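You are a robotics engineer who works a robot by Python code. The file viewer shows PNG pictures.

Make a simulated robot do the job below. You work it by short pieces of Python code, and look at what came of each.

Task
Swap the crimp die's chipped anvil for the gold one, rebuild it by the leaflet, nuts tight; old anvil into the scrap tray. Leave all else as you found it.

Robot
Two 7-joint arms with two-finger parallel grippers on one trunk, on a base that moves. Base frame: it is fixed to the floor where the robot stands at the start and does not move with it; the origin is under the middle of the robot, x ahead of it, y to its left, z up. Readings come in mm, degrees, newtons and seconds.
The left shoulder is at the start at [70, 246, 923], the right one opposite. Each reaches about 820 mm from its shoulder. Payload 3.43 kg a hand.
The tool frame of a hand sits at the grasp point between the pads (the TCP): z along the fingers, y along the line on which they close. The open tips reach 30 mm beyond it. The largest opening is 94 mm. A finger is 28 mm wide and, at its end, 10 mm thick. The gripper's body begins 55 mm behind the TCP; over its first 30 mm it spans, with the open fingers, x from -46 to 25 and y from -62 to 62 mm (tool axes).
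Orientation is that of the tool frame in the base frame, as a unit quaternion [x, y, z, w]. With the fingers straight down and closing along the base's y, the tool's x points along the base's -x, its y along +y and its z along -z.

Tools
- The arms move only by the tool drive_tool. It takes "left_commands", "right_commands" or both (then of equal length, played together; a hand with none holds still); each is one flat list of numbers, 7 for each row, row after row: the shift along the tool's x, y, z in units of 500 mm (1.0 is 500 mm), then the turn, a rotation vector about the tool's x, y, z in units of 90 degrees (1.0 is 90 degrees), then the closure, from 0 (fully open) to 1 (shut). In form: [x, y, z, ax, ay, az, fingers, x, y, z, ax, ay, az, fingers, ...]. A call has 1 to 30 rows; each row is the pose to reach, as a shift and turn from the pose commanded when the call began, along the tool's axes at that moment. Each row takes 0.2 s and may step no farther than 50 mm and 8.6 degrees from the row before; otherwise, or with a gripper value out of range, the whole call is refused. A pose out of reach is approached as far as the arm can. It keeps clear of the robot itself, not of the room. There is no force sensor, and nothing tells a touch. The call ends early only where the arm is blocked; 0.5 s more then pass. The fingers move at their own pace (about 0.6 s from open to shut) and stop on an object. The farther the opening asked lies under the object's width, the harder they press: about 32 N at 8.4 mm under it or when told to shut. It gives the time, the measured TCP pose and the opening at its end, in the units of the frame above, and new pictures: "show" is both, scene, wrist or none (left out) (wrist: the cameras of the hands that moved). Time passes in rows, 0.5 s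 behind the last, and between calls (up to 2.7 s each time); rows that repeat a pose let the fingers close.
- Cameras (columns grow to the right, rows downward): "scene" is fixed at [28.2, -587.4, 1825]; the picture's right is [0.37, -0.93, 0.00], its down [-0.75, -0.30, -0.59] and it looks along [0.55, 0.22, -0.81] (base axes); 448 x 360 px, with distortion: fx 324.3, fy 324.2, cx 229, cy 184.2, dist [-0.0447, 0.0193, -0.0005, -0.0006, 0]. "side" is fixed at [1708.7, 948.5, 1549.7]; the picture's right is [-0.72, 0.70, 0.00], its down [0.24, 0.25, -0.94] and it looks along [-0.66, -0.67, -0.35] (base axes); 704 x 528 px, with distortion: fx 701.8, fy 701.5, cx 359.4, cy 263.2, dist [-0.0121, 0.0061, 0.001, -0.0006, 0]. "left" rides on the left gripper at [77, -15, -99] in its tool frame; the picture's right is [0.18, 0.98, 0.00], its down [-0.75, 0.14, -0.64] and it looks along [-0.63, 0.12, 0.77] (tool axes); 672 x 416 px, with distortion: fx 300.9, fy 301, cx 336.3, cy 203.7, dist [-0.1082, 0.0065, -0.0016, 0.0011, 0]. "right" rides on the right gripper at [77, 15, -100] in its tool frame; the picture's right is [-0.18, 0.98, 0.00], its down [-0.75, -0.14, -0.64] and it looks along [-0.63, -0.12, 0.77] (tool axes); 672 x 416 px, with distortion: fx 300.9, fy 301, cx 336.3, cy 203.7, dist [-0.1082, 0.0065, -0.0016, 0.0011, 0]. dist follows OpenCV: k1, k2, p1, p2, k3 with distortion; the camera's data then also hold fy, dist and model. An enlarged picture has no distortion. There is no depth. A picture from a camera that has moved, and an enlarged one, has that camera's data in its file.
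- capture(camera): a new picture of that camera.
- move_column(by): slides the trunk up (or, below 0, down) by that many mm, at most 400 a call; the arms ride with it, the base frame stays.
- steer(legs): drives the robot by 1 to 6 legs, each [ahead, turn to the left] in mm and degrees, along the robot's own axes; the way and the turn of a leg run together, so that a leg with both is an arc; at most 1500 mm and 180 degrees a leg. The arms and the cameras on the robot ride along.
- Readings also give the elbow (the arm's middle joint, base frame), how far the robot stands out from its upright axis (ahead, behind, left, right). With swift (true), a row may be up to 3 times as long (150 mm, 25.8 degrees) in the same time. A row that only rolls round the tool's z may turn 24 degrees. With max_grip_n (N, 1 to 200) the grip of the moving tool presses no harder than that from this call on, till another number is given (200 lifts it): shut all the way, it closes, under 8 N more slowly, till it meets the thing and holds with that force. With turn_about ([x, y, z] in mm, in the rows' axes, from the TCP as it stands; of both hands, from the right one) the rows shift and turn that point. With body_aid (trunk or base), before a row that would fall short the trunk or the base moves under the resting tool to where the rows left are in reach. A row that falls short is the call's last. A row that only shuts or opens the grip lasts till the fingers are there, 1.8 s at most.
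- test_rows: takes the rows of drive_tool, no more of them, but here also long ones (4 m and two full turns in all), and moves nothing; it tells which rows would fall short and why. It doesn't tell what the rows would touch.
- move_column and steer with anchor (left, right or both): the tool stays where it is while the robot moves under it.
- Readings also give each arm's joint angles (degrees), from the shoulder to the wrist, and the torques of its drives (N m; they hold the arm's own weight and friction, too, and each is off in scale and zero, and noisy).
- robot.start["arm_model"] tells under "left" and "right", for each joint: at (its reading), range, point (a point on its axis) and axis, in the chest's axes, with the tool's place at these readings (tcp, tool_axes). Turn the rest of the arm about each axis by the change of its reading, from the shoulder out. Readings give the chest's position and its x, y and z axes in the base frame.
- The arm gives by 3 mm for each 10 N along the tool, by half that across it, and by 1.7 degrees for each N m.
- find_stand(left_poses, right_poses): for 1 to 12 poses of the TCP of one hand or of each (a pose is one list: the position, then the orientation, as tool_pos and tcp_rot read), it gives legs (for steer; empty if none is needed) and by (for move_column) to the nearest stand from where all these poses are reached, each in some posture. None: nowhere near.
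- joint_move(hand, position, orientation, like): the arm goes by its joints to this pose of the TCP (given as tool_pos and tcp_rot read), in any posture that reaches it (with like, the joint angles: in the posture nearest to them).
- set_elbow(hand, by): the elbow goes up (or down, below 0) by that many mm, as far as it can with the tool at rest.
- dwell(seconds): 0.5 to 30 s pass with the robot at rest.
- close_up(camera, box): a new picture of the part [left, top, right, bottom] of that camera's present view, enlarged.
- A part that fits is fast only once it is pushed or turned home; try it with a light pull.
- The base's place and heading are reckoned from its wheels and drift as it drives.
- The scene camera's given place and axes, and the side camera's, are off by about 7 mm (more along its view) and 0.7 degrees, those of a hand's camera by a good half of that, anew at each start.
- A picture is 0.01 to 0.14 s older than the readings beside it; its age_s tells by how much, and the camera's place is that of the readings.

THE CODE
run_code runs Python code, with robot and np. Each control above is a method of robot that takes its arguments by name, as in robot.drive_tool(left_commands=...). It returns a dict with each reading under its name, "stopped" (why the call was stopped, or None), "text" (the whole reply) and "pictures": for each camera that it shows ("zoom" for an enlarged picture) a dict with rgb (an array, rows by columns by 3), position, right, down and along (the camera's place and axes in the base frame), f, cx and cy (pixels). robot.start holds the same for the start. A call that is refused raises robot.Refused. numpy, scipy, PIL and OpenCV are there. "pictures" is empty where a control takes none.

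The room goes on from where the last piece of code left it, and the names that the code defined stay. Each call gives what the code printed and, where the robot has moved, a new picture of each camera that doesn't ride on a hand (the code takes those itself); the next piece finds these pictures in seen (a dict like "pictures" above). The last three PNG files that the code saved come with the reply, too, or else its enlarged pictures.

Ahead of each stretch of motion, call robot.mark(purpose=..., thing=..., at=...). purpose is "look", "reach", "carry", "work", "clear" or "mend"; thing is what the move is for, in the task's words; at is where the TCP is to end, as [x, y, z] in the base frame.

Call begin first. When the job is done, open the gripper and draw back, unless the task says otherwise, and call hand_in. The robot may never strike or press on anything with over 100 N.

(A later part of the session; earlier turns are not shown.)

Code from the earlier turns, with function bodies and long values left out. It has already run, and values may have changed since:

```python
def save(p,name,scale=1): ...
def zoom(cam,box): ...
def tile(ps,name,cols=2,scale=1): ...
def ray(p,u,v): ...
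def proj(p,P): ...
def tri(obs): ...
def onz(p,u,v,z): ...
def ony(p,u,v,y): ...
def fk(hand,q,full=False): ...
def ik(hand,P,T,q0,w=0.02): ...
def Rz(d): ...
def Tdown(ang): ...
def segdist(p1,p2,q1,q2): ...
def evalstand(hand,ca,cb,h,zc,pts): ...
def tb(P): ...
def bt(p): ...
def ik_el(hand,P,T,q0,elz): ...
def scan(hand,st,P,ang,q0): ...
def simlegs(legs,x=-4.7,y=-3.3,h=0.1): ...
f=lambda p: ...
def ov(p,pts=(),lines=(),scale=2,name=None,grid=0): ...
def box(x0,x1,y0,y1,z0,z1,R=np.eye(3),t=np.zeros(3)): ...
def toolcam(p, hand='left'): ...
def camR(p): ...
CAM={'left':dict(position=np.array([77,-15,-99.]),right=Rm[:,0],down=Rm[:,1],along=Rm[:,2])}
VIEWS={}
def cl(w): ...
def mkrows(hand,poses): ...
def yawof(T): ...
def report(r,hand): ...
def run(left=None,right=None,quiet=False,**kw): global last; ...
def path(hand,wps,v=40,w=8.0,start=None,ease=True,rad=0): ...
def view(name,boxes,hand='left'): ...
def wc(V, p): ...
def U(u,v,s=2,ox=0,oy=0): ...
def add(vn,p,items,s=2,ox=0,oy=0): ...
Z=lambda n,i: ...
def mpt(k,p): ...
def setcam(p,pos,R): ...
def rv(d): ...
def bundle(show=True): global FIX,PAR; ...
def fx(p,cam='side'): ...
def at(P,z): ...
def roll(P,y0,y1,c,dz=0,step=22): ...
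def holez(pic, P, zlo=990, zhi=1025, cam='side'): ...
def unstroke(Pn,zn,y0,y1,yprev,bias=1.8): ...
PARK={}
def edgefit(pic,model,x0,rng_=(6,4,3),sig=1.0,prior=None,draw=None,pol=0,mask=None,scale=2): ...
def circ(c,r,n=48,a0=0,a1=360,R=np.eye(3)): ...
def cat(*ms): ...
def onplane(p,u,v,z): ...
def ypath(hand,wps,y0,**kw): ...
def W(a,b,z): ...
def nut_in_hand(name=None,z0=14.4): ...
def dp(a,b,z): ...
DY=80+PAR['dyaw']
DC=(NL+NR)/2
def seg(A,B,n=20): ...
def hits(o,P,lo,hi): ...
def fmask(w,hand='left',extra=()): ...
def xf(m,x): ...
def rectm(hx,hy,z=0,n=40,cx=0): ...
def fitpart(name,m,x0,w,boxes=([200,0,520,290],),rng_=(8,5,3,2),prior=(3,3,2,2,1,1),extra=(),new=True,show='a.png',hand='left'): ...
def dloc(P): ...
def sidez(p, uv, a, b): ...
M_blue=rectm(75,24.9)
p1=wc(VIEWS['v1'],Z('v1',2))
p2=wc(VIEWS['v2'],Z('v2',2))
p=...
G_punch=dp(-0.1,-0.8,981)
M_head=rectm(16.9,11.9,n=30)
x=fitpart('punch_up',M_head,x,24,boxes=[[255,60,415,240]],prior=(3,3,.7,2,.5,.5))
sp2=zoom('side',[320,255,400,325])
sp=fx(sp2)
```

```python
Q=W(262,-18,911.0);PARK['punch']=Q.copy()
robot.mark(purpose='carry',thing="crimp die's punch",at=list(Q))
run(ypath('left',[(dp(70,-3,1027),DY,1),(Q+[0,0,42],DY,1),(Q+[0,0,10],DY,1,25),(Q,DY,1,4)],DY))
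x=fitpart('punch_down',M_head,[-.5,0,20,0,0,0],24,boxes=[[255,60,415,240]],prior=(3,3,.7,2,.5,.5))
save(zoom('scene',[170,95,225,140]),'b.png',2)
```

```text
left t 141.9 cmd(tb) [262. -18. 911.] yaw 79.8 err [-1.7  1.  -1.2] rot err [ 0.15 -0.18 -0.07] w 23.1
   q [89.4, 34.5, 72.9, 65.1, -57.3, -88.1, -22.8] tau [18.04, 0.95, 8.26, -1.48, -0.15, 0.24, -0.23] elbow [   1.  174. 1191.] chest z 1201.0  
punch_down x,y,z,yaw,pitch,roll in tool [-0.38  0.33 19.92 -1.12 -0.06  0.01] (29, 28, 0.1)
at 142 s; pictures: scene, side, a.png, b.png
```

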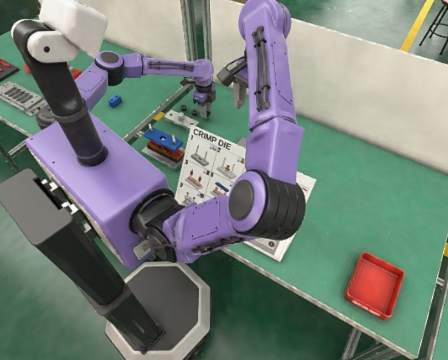

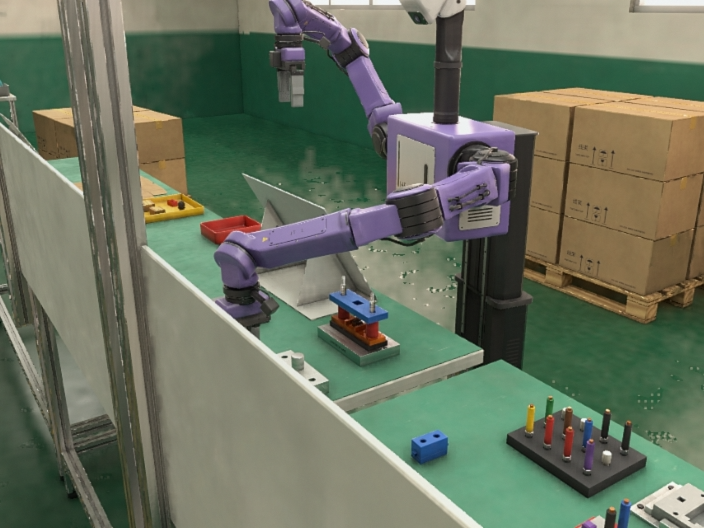

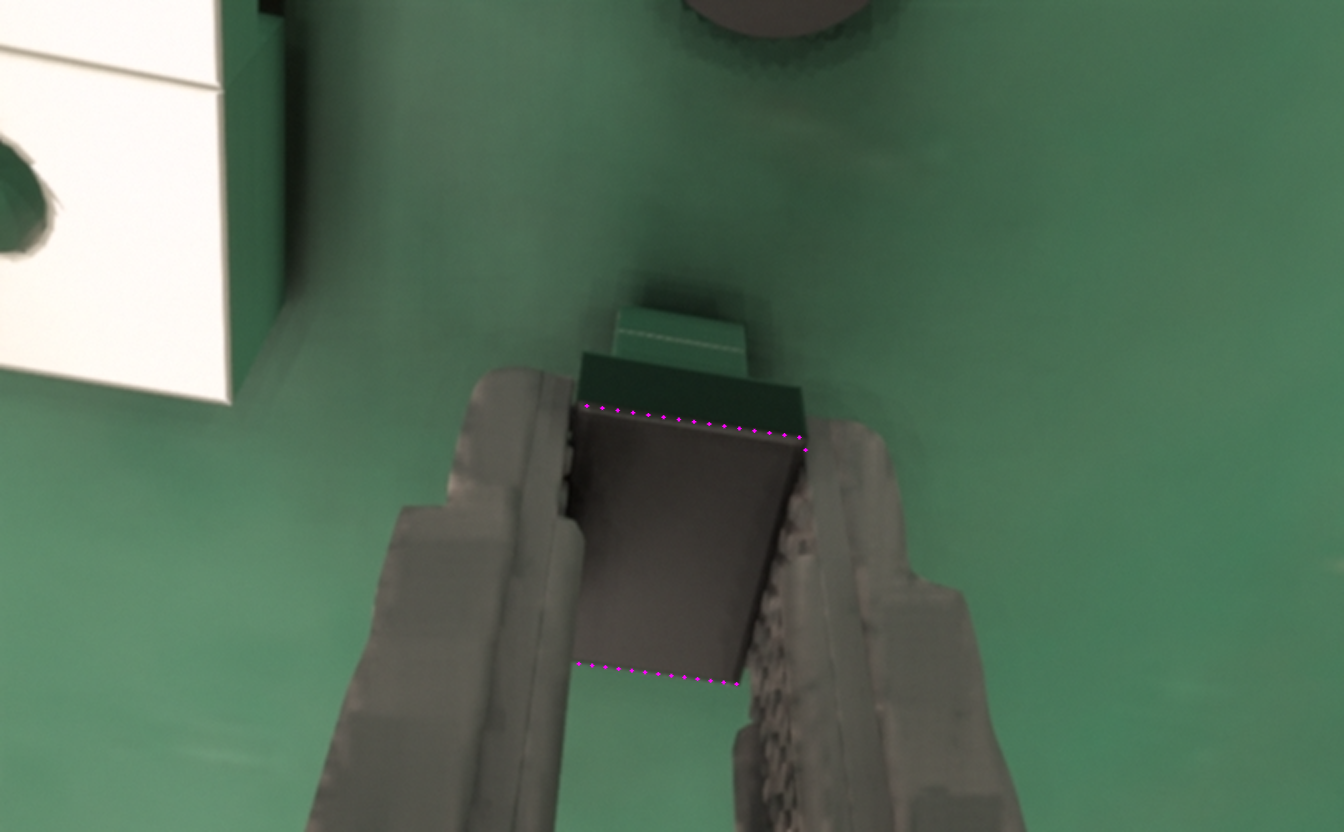

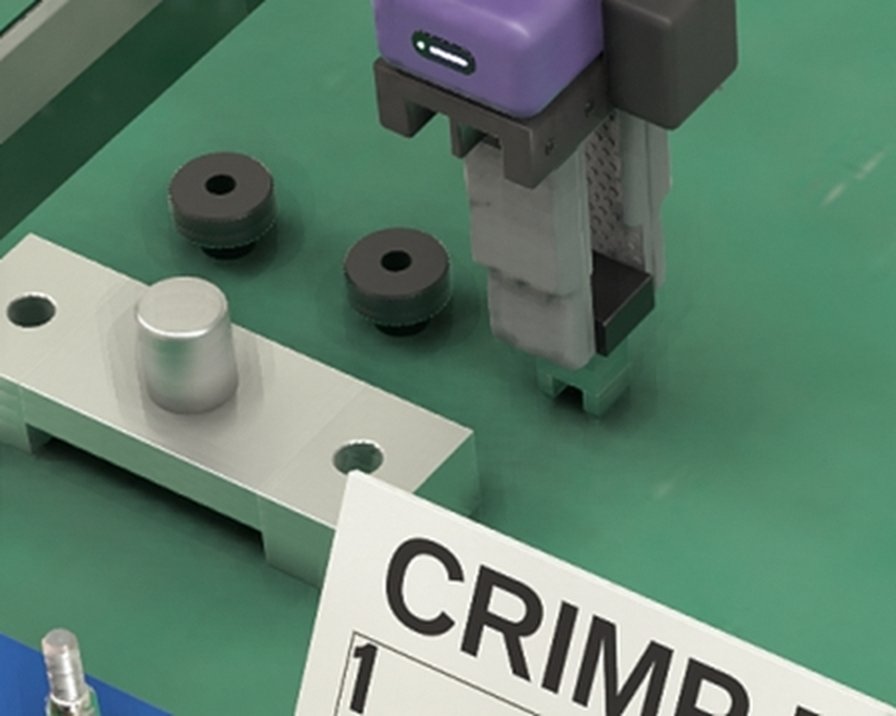

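```python
robot.mark(purpose='clear',thing="crimp die's punch",at=list(Q+[0,0,35]))
Q=Q-[0,0,0.5]
run([(Q,Tdown(DY),1.0),(Q,Tdown(DY),cl(38))],quiet=True)
x=fitpart('punch_park',M_head,[-.5,0,20,0,0,0],38,boxes=[[255,60,415,240]],prior=(3,3,2,2,.5,.5),show='b.png')
PARK['punch']=Q.copy()
assert abs(x[0])<2 and abs(x[1])<2
G_blue=dp(-0.1,-0.8,949-12.5+30)
robot.mark(purpose='reach',thing="crimp die's blue plate",at=list(G_blue))
run(ypath('left',[(Q+[0,0,30],DY,cl(38),15),(dp(85,-5,1005),DY,cl(60)),(dp(0,-0.8,1002),DY,cl(66),30),(G_blue,DY,cl(64),14)],DY,rad=0.6))
x=fitpart('blue_open',M_blue,[0,0,17.5,0,0,0],64,prior=(3,3,2,2,.3,.3))
```

```text
punch_park x,y,z,yaw,pitch,roll in tool [ 0.12 -0.32 19.9  -0.27  0.23  0.32] (90, 88, 0.1)
left t 145.8 cmd(tb) [  7.2  -0.8 966.5] yaw 79.8 err [-2.2  1.5 -1.8] rot err [ 0.16 -0.01 -0.07] w 64.5
   q [106.6, 67.3, 63.7, 134.0, -65.2, -93.1, 15.1] tau [8.76, -0.98, 7.72, -0.02, -0.09, 0.14, -0.23] elbow [ -92.  318. 1228.] chest z 1201.2  
blue_open x,y,z,yaw,pitch,roll in tool [ 0.94  0.31 16.99 -0.13  2.18 -0.08] (118, 98, 0.26)
at 146 s; pictures: scene, side, b.png, a.png
```

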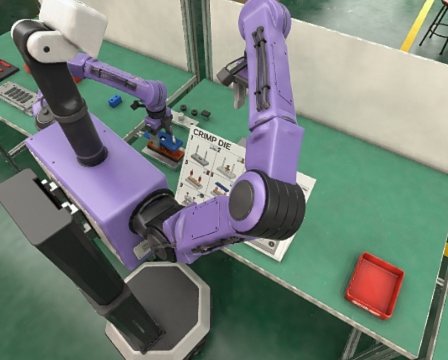

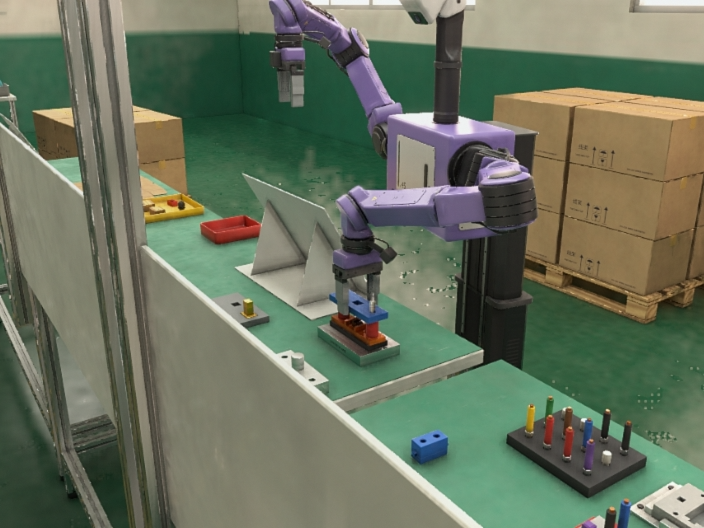

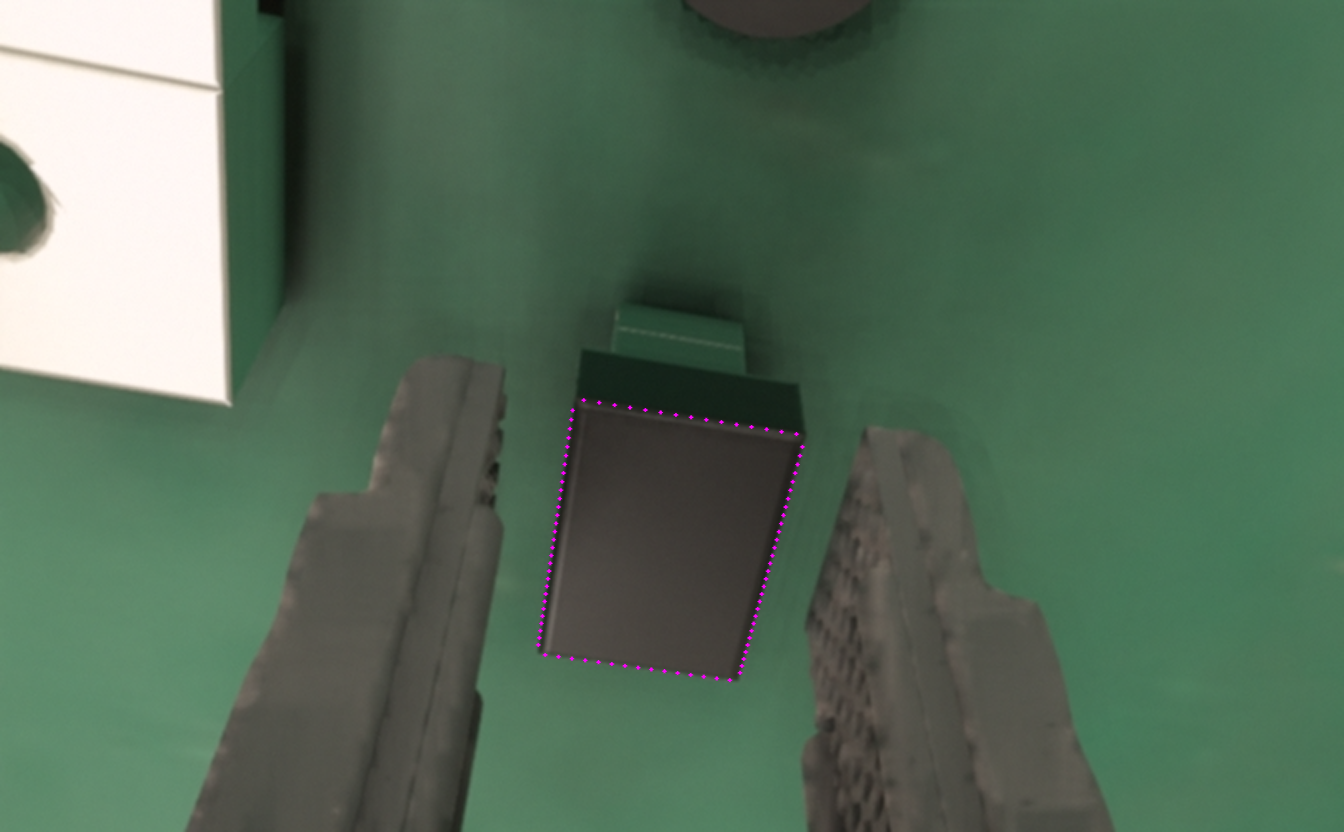

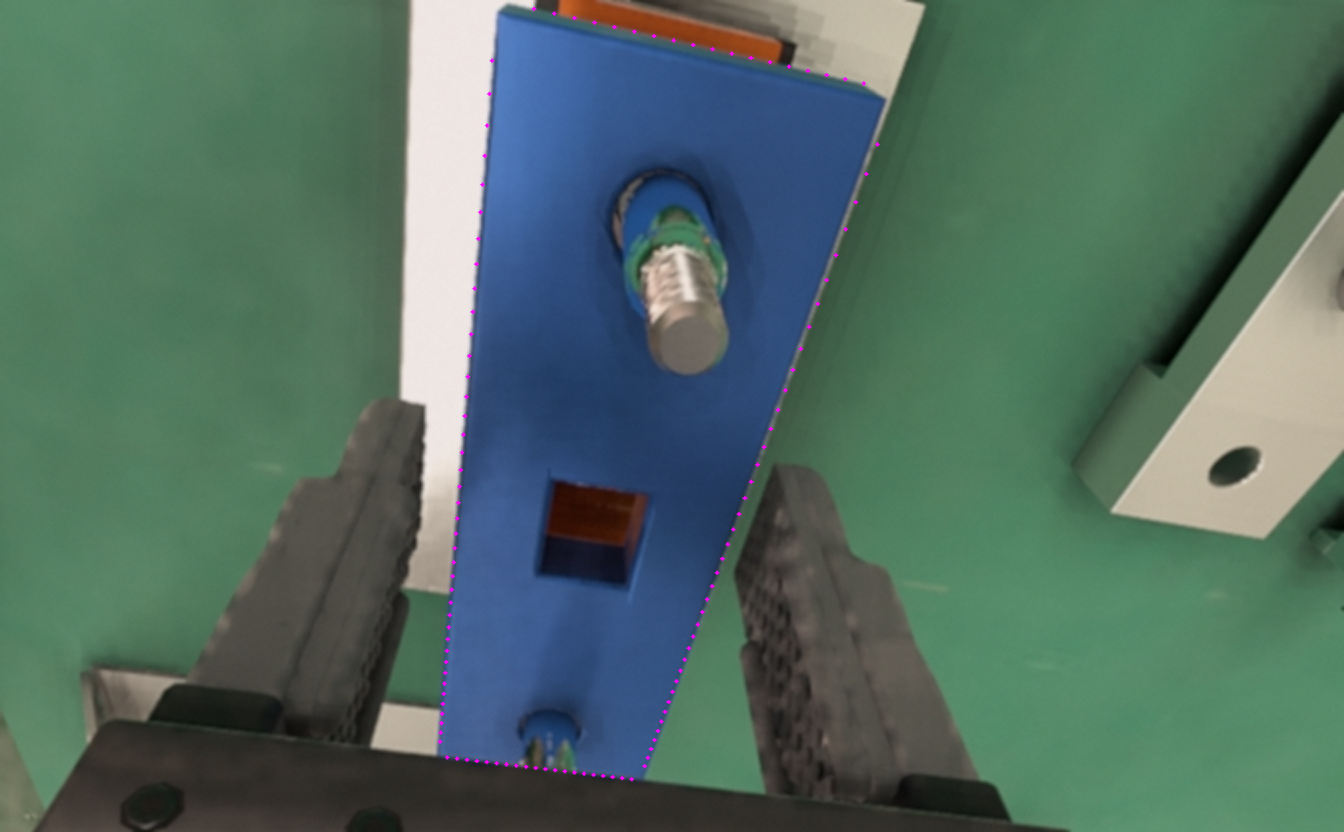

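```python
def fmask(w,hand='left',extra=()):
    o=CAM[hand]['position'];h=w/2
    B=[((-15,h-.5,0),(15,h+12,31)),((-15,-h-12,0),(15,-h+.5,31)),((-15.5,h-1.5,-55),(15.5,h+17,6)),((-15.5,-h-17,-55),(15.5,-h+1.5,6)),((-46,-62,-130),(25.5,62,-53))]+list(extra)
    return lambda P,uv:~np.any([hits(o,P,*b) for b in B],0)
def platem(hy,th,win=None):
    m=[seg((-75,hy,0),(75,hy,0),40),seg((-75,-hy,0),(75,-hy,0),40),seg((75,-hy,th),(75,hy,th),20),seg((-75,-hy,0),(-75,hy,0),20)]
    if win: m.append(seg((win[0],-win[1],0),(win[0],win[1],0),12))
    return cat(*m)
M_blue=platem(24.9,14,(10.7,8.7))
PRI=(3,3,1.5,2,.25,.25)
x=fitpart('blue_open',M_blue,[0,0,17.5,0,0,0],64,prior=PRI,new=False,show=None)
G_blue=G_blue+[0,0,0.7]
run([(G_blue,Tdown(DY),cl(64)),(G_blue,Tdown(DY),1.0)],quiet=True)
x=fitpart('blue_grip',M_blue,x,50,prior=PRI,show=None)
PARK['blue']=W(188,-108,G_blue[2]-(935.0-849.4))
robot.mark(purpose='carry',thing="crimp die's blue plate",at=list(PARK['blue']))
run(ypath('left',[(G_blue+[0,0,42],DY,1,7),(G_blue+[0,0,68],DY,1,12)],DY))
x=fitpart('blue_up',M_blue,x,50,prior=PRI)
save(zoom('side',[300,225,420,380]),'b.png',1.6)
```

```text
blue_open x,y,z,yaw,pitch,roll in tool [-0.36  0.25 16.98 -0.22 -0.02 -0.02] (106, 106, 0.22)
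blue_grip x,y,z,yaw,pitch,roll in tool [-0.25 -0.01 17.38  0.02 -0.02 -0.05] (83, 81, 0.22)
left t 149.4 cmd(tb) [   7.2   -0.8 1035.2] yaw 79.8 err [-1.8  1.   0.5] rot err [ 0.16 -0.01 -0.07] w 49.7
   q [114.4, 68.5, 69.2, 134.5, -50.0, -103.3, 18.1] tau [10.06, -1.67, 8.58, -1.87, 0.08, -0.01, -0.18] elbow [-105.  317. 1250.] chest z 1203.8  
blue_up x,y,z,yaw,pitch,roll in tool [-0.3   0.03 17.34  0.07 -0.   -0.13] (82, 81, 0.26)
at 149 s; pictures: scene, side, a.png, b.png
```

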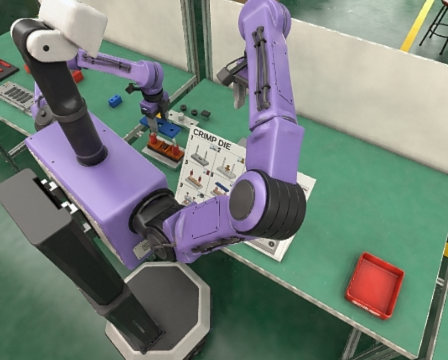

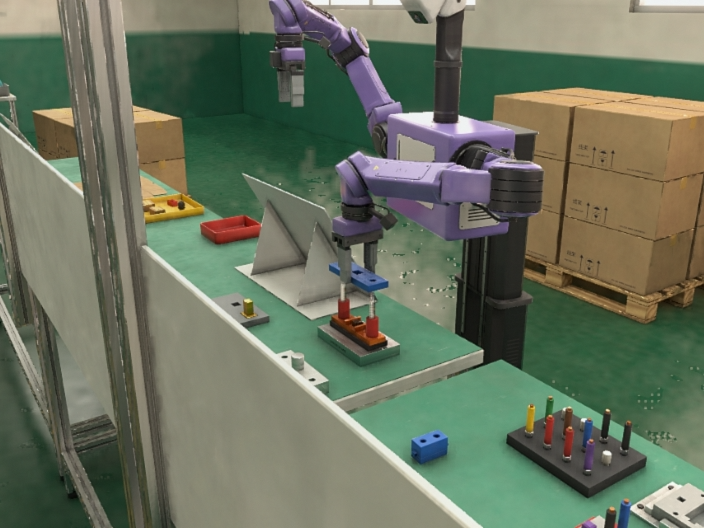

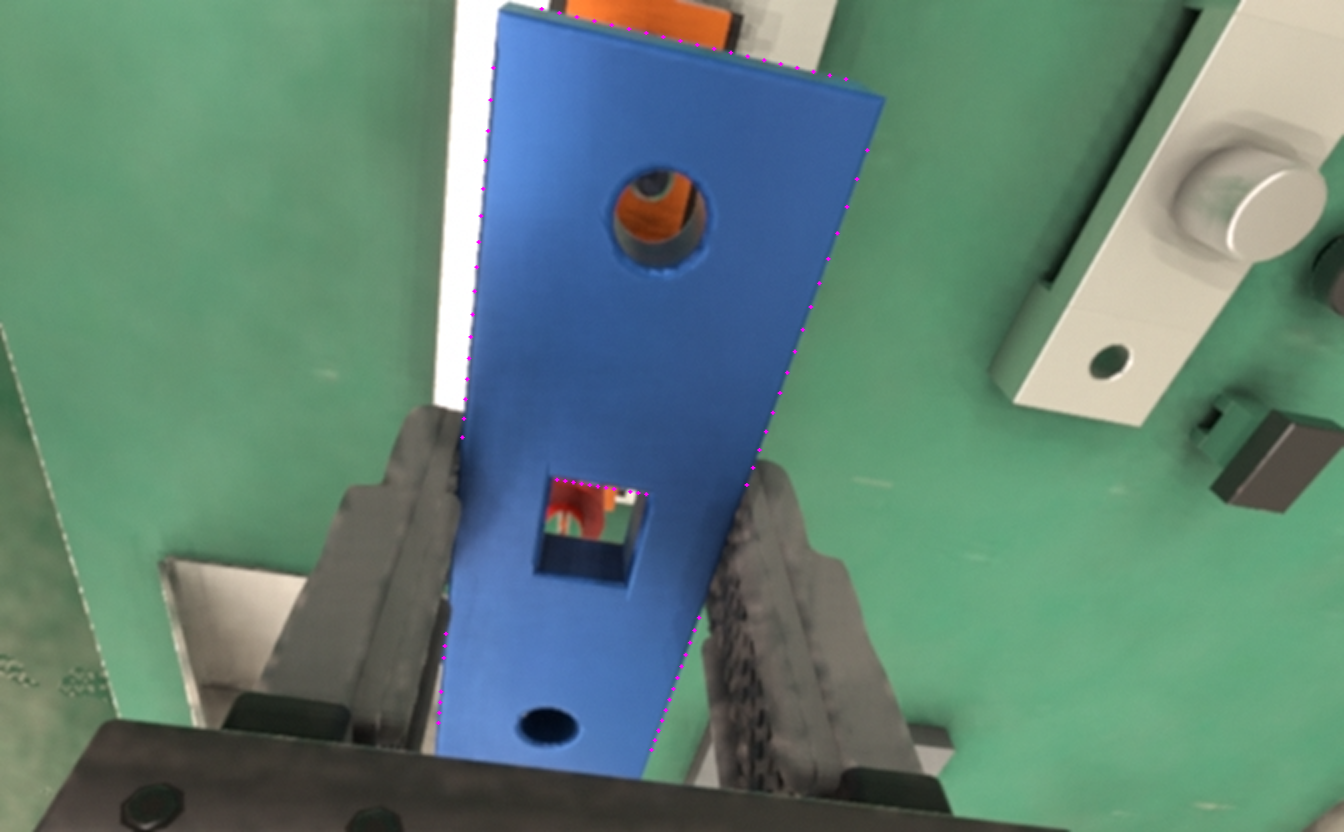

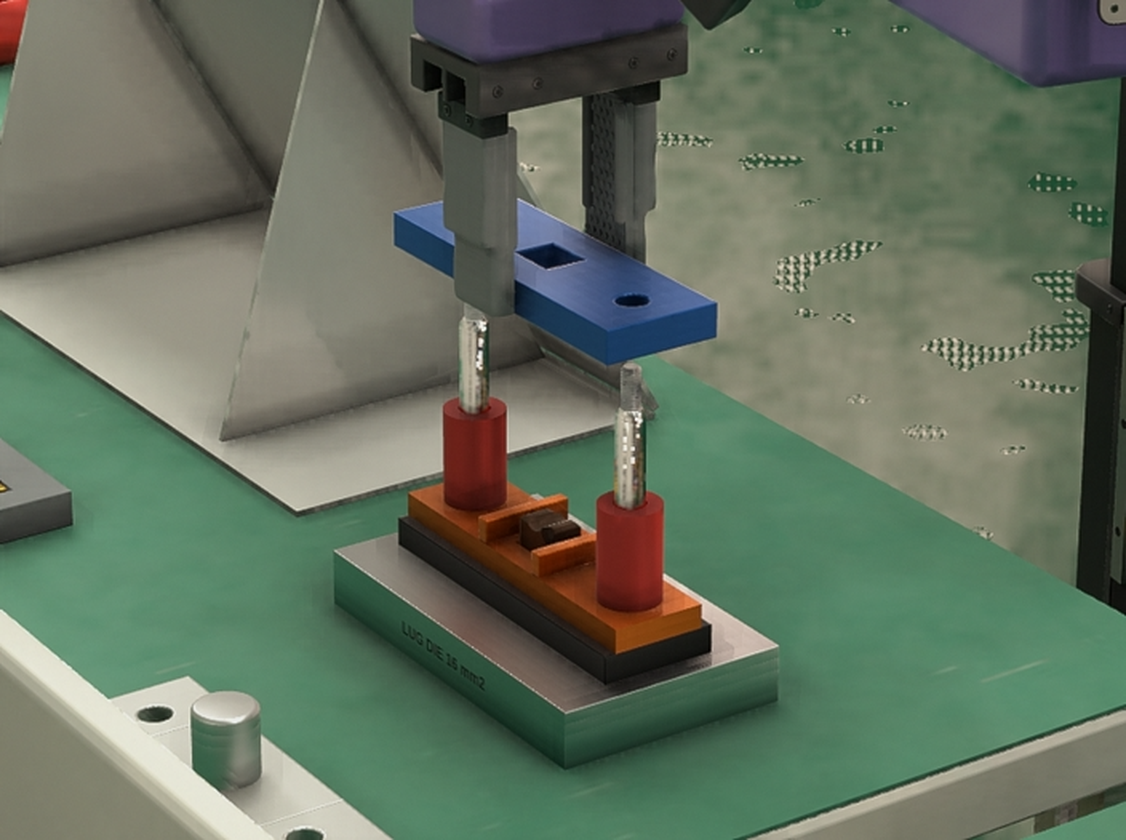

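```python
Q=W(188,-110,880.4);PARK['blue']=Q.copy()
run(ypath('left',[(dp(55,-25,1035),DY,1),(Q+[0,0,50],DY,1),(Q+[0,0,12],DY,1,25),(Q,DY,1,6)],DY))
robot.mark(purpose='clear',thing="crimp die's blue plate",at=list(Q+[0,0,40]))
run([(Q,Tdown(DY),cl(63))],quiet=True)
x=fitpart('blue_park',M_blue,[-.3,0,17.3,0,0,0],63,prior=PRI,show=None)
G_sl={'L':dp(-0.1,55-0.8,947),'R':dp(-0.1,-55-0.8,947)}
robot.mark(purpose='reach',thing="crimp die's left red sleeve",at=list(G_sl['L']))
run(ypath('left',[(Q+[0,0,45],DY,cl(63),25),(dp(70,20,1034),DY,cl(46)),(dp(0,54.2,1032),DY,cl(42),30),(G_sl['L'],DY,cl(42),20)],DY,rad=0.6))
M_sl=cat(circ([0,0,0],13,60),circ([0,0,40],13,16,-50,50))
x=fitpart('slL_open',M_sl,[0,0,12,0,0,0],42,boxes=[[255,90,415,270]],prior=(3,3,1,.01,.2,.2),extra=[((-6.5,-6.5,-46),(6.5,6.5,12))])
```

```text
left t 152.2 cmd(tb) [ 188.  -110.   880.4] yaw 79.8 err [-1.5  1.3 -0.6] rot err [ 0.16 -0.01 -0.07] w 49.7
   q [86.0, 29.7, 73.0, 77.8, -65.2, -84.1, -5.5] tau [17.45, 0.84, 9.6, -0.78, 0.04, 0.06, -0.23] elbow [   4.  149. 1180.] chest z 1208.7  
blue_park x,y,z,yaw,pitch,roll in tool [-0.23  0.15 18.77  0.13 -0.05 -0.  ] (107, 107, 0.03)
left t 156.3 cmd(tb) [  7.4  54.2 947. ] yaw 79.8 err [-2.6  1.4 -1.5] rot err [ 0.07 -0.09  0.09] w 41.6
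   q [101.2, 79.5, 63.4, 135.3, -72.2, -92.8, 5.8] tau [7.11, -0.41, 6.93, 1.12, -0.1, 0.22, -0.24] elbow [-145.  344. 1216.] chest z 1210.7  
slL_open x,y,z,yaw,pitch,roll in tool [-0.66  1.07 12.86 -0.   -1.42 -0.01] (53, 46, 0.33)
at 156 s; pictures: scene, side, a.png
```

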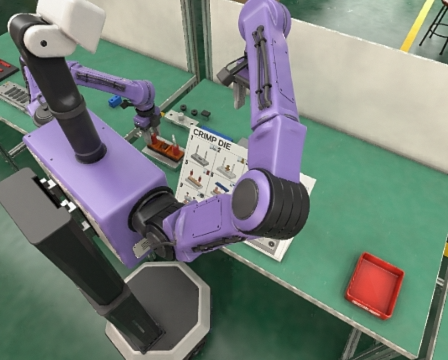

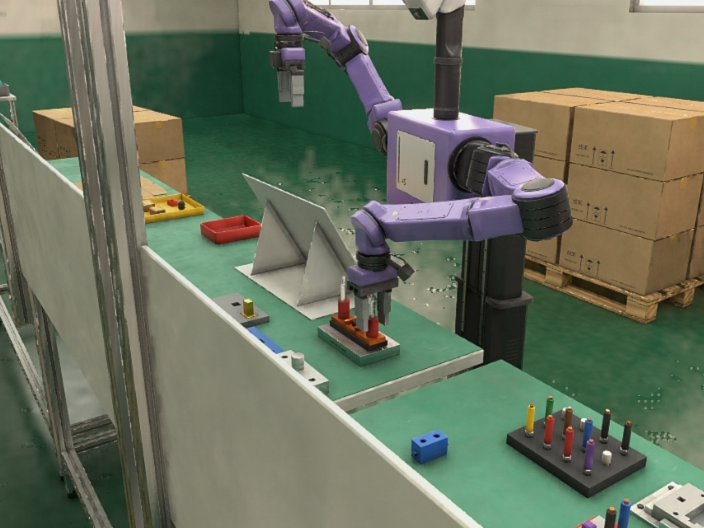

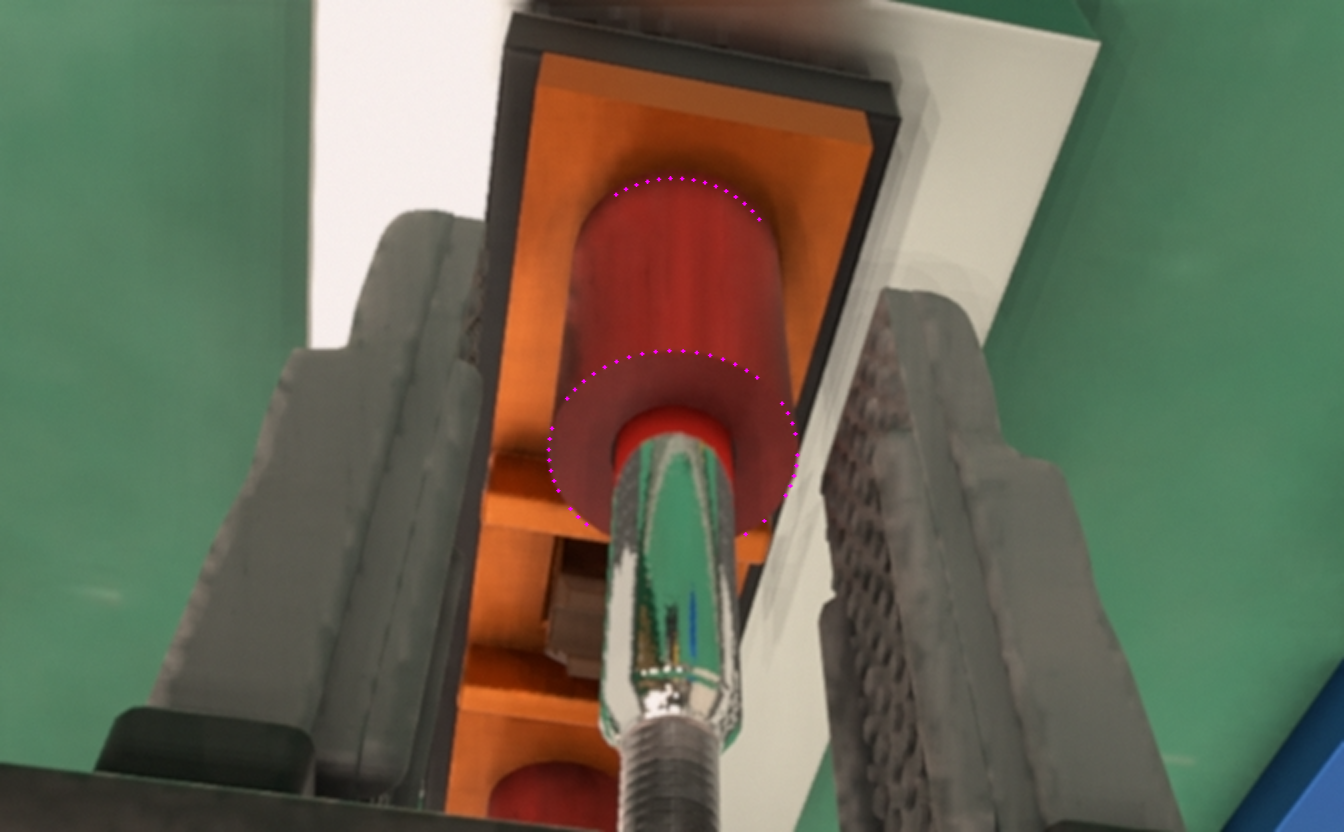

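```python
G_sl['L']=G_sl['L']+Tdown(DY)@np.array([-0.2,0.9,0])
run([(G_sl['L'],Tdown(DY),cl(42)),(G_sl['L'],Tdown(DY),1.0)])
M_sl=cat(circ([0,0,0],12.8,60),circ([0,0,40],12.8,16,-50,50),circ([0,0,0],6.5,24,-90,90))
SLP=(3,3,1,.01,.2,.2);SLB=[[255,90,415,270]]
x=fitpart('slL_grip',M_sl,[0,0,12,0,0,0],25,boxes=SLB,prior=SLP,extra=[((-6.,-6.,-46),(6.,6.,11))],show=None)
PARK['slL']=W(262,-72,849+52)
robot.mark(purpose='carry',thing="crimp die's left red sleeve",at=list(PARK['slL']))
run(ypath('left',[(G_sl['L']+[0,0,80],DY,1,10),(G_sl['L']+[0,0,106],DY,1,14)],DY))
M_sl2=cat(circ([0,0,0],12.8,60),circ([0,0,40],12.8,16,-50,50),circ([0,0,0],6.5,40))
x=fitpart('slL_up',M_sl2,[0,0,12,0,0,0],25,boxes=SLB,prior=SLP)
save(zoom('side',[300,225,420,380]),'b.png',1.6)
```

```text
left t 157.3 cmd(tb) [  8.3  54.  947. ] yaw 79.8 err [-1.6  1.6 -0.4] rot err [-0.01 -0.16  0.01] w 24.8
   q [101.3, 79.3, 63.4, 135.0, -72.0, -92.8, 5.6] tau [7.82, -0.75, 7.59, 0.66, -0.04, 0.05, -0.18] elbow [-142.  346. 1214.] chest z 1210.7  
slL_grip x,y,z,yaw,pitch,roll in tool [ 0.22  0.11 11.85  0.   -0.96  0.03] (48, 39, 0.24)
left t 160.1 cmd(tb) [   8.3   54.  1053. ] yaw 79.8 err [-1.9  2.5 -0.9] rot err [ 0.07 -0.09  0.01] w 24.8
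   q [113.6, 81.2, 72.7, 136.5, -46.8, -111.9, 13.0] tau [7.84, -2.29, 7.81, -1.5, 0.02, 0.06, -0.17] elbow [-153.  351. 1230.] chest z 1208.6  
slL_up x,y,z,yaw,pitch,roll in tool [ 0.59 -0.05 11.37 -0.   -0.1  -0.05] (96, 92, 0.26)
at 160 s; pictures: scene, side, a.png, b.png
```

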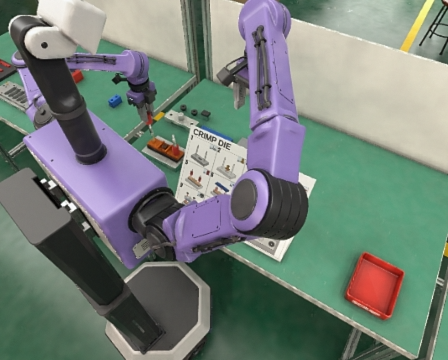

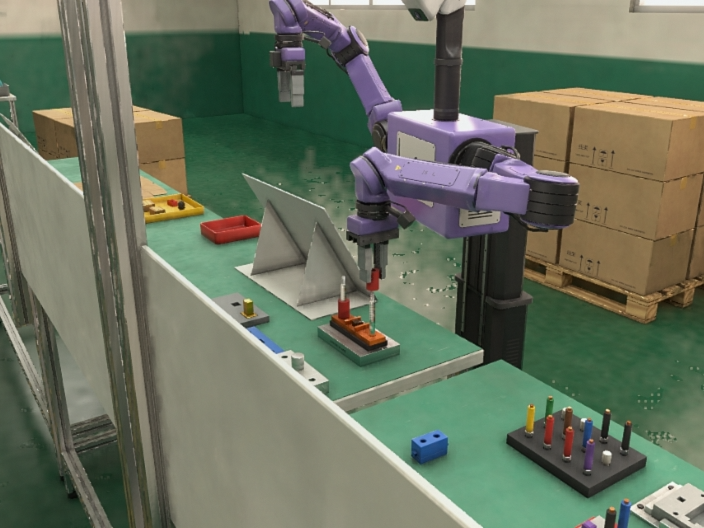

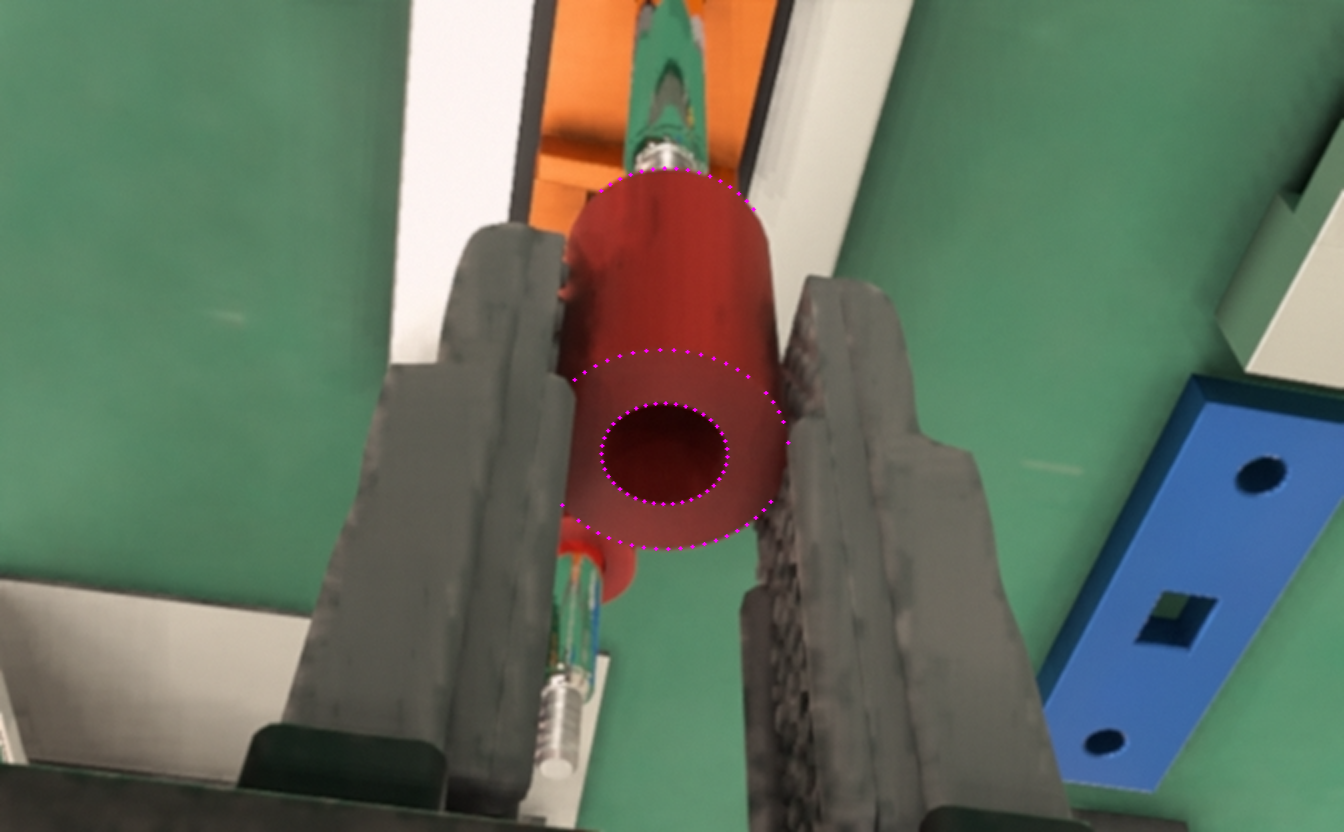

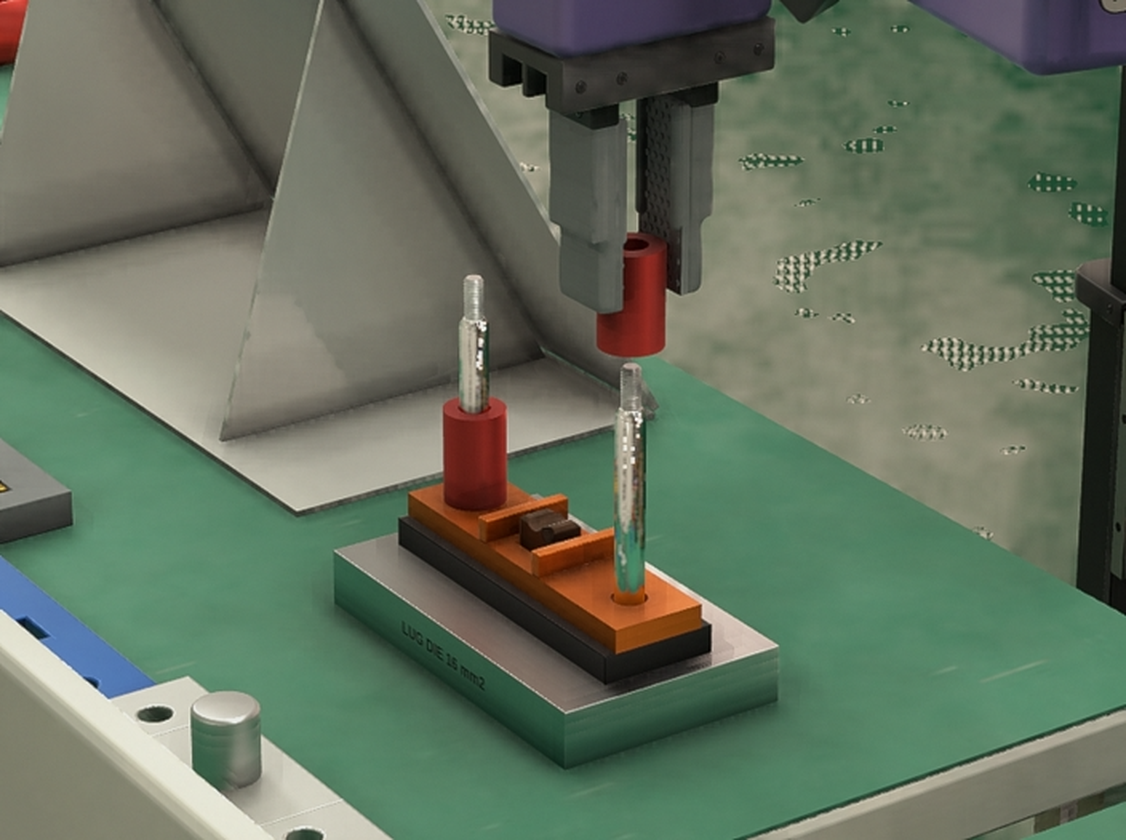

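```python
Q=W(262,-75,899.8);PARK['slL']=Q.copy()
run(ypath('left',[(dp(50,32,1053),DY,1),(Q+[0,0,62],DY,1),(Q+[0,0,10],DY,1,25),(Q,DY,1,5)],DY))
robot.mark(purpose='clear',thing="crimp die's left red sleeve",at=list(Q+[0,0,40]))
run([(Q,Tdown(DY),cl(40))],quiet=True)
x=fitpart('slL_park',M_sl2,[.5,0,11.5,0,0,0],40,boxes=SLB,prior=SLP,show='b.png')
assert abs(x[0])<3 and abs(x[1])<2
G_sl['R']=dp(0.4,-55.9,947)
robot.mark(purpose='reach',thing="crimp die's right red sleeve",at=list(G_sl['R']))
run(ypath('left',[(Q+[0,0,45],DY,cl(40),20),(dp(70,-60,1034),DY,cl(42)),(at(G_sl['R'],1032),DY,cl(42),30),(G_sl['R'],DY,cl(42),20)],DY,rad=0.6))
x=fitpart('slR_open',M_sl,[0,0,12,0,0,0],42,boxes=SLB,prior=SLP,extra=[((-6.,-6.,-46),(6.,6.,11))])
```

```text
left t 163.1 cmd(tb) [262.  -75.  899.8] yaw 79.8 err [-1.   0.6  0.4] rot err [-0.01 -0.16  0.01] w 24.8
   q [86.8, 25.3, 73.9, 58.0, -57.6, -87.5, -20.5] tau [17.46, 1.77, 6.95, -1.05, -0.13, 0.02, -0.2] elbow [   7.  128. 1182.] chest z 1205.7  
slL_park x,y,z,yaw,pitch,roll in tool [ 1.17  0.48 10.53  0.   -0.27  0.05] (114, 113, 0.25)
left t 167.4 cmd(tb) [  7.5 -55.9 947. ] yaw 79.8 err [-0.1  1.2  0.9] rot err [ 0.07 -0.09  0.01] w 41.9
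   q [100.3, 54.0, 66.7, 128.4, -68.6, -88.9, 21.7] tau [10.44, 0.86, 7.77, 0.17, -0.11, 0.23, -0.24] elbow [ -46.  260. 1228.] chest z 1205.7  
slR_open x,y,z,yaw,pitch,roll in tool [ 1.27 -1.93 12.21 -0.   -0.15 -0.01] (62, 59, 0.22)
at 167 s; pictures: scene, side, b.png, a.png
```

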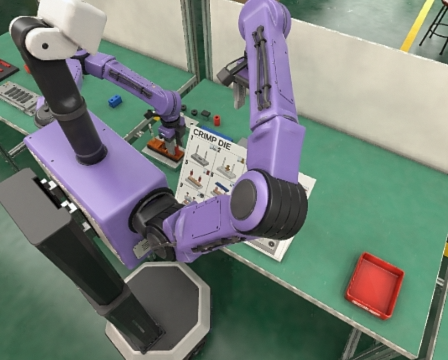

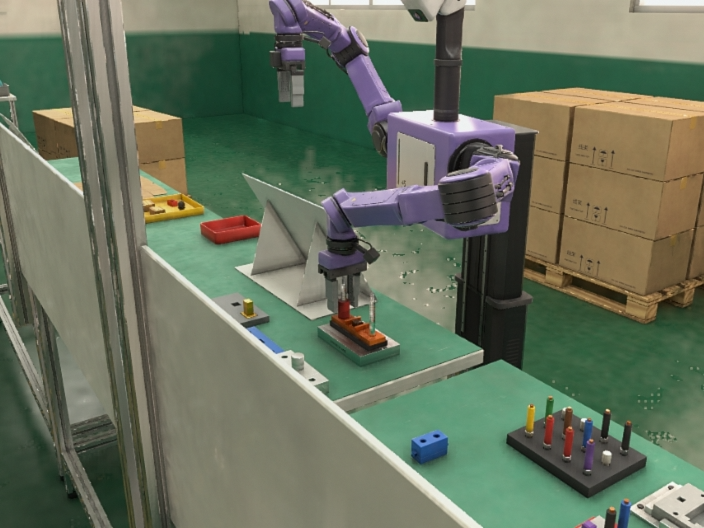

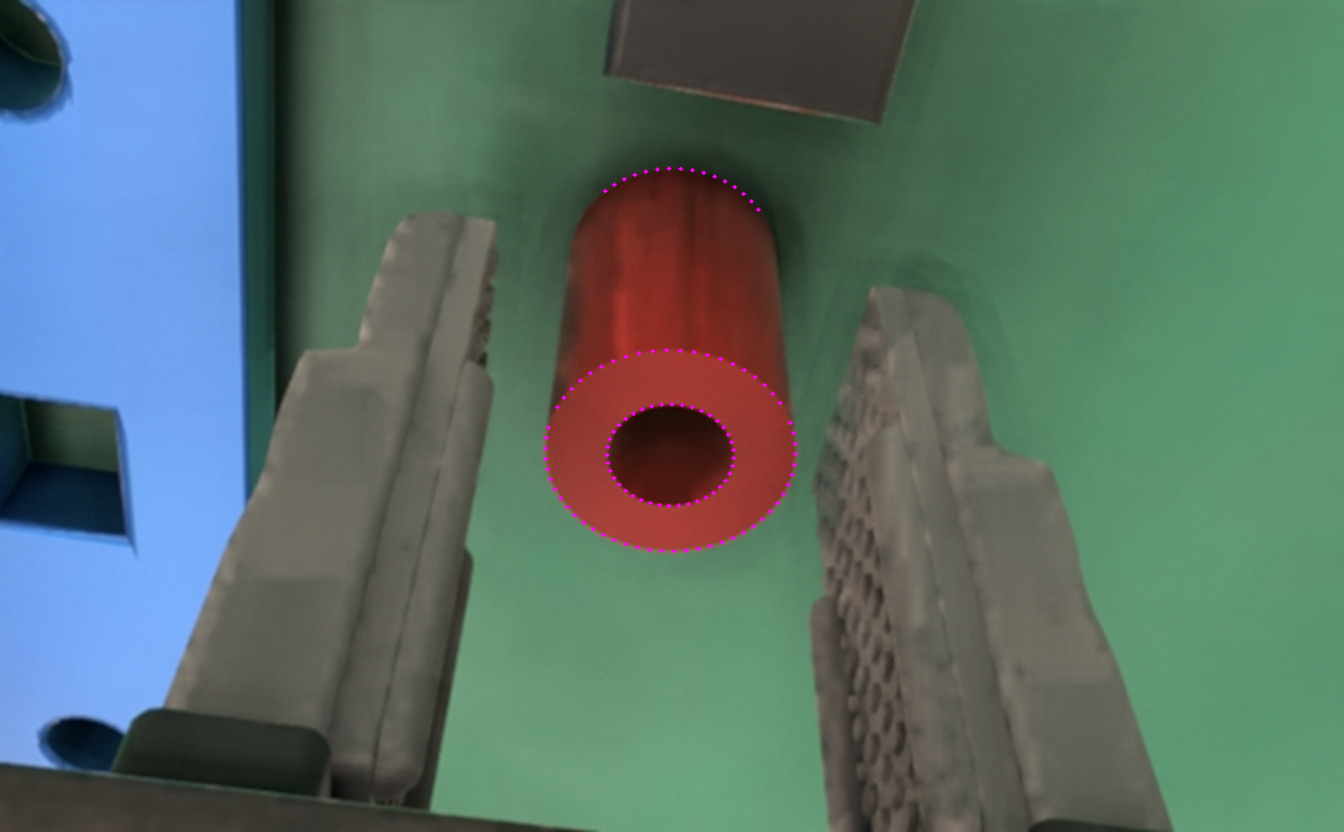

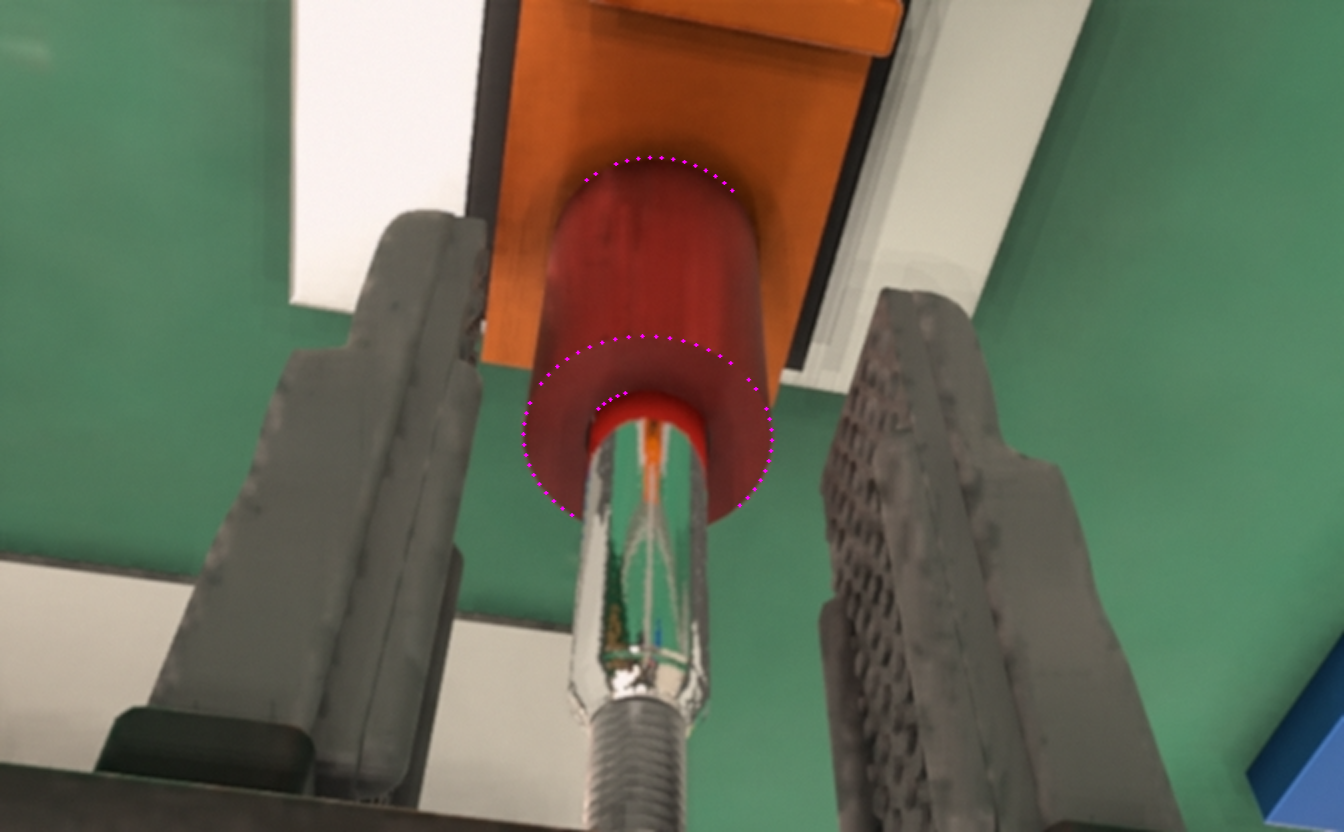

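```python
G_sl['R']=G_sl['R']+Tdown(DY)@np.array([0.9,-1.7,0])
run([(G_sl['R'],Tdown(DY),cl(42)),(G_sl['R'],Tdown(DY),1.0)],quiet=True)
Q=W(262,-127,900.3);PARK['slR']=Q.copy()
robot.mark(purpose='carry',thing="crimp die's right red sleeve",at=list(Q))
run(ypath('left',[(G_sl['R']+[0,0,80],DY,1,10),(G_sl['R']+[0,0,106],DY,1,14)],DY))
x=fitpart('slR_up',M_sl2,[0,0,12,0,0,0],25,boxes=SLB,prior=SLP,show=None)
assert abs(x[2]-12)<2.5 and abs(x[4])<1.5
Q[2]=849+x[2]+40-0.6;PARK['slR']=Q.copy()
run(ypath('left',[(dp(50,-68,1053),DY,1),(Q+[0,0,62],DY,1),(Q+[0,0,10],DY,1,25),(Q,DY,1,5)],DY))
robot.mark(purpose='clear',thing="crimp die's right red sleeve",at=list(Q+[0,0,40]))
run([(Q,Tdown(DY),cl(40))],quiet=True)
x=fitpart('slR_park',M_sl2,x,40,boxes=SLB,prior=SLP,show='b.png')
save(zoom('side',[310,270,410,370]),'a.png',1.6)
```

```text
left t 171.1 cmd(tb) [   5.8  -55.  1053. ] yaw 79.8 err [-2.3  1.6  0.2] rot err [ 0.07 -0.09  0.01] w 24.7
   q [115.8, 56.0, 70.9, 130.4, -46.7, -99.9, 23.8] tau [10.93, -0.91, 7.74, -1.92, 0.06, 0.03, -0.19] elbow [ -68.  274. 1280.] chest z 1206.0  
slR_up x,y,z,yaw,pitch,roll in tool [ 0.37 -0.05 12.09  0.   -0.23  0.02] (98, 97, 0.26)
left t 173.9 cmd(tb) [ 262.  -127.   900.5] yaw 79.8 err [-1.9  0.7  1.9] rot err [ 0.07 -0.09  0.01] w 24.7
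   q [85.8, 16.1, 74.1, 49.9, -56.0, -88.6, -19.0] tau [17.47, 0.14, 5.96, -1.46, -0.12, 0.4, -0.21] elbow [  10.   82. 1175.] chest z 1206.5  
slR_park x,y,z,yaw,pitch,roll in tool [ 0.8  -0.19 10.23  0.   -0.35  0.05] (115, 114, 0.25)
at 175 s; pictures: scene, side, b.png, a.png
```

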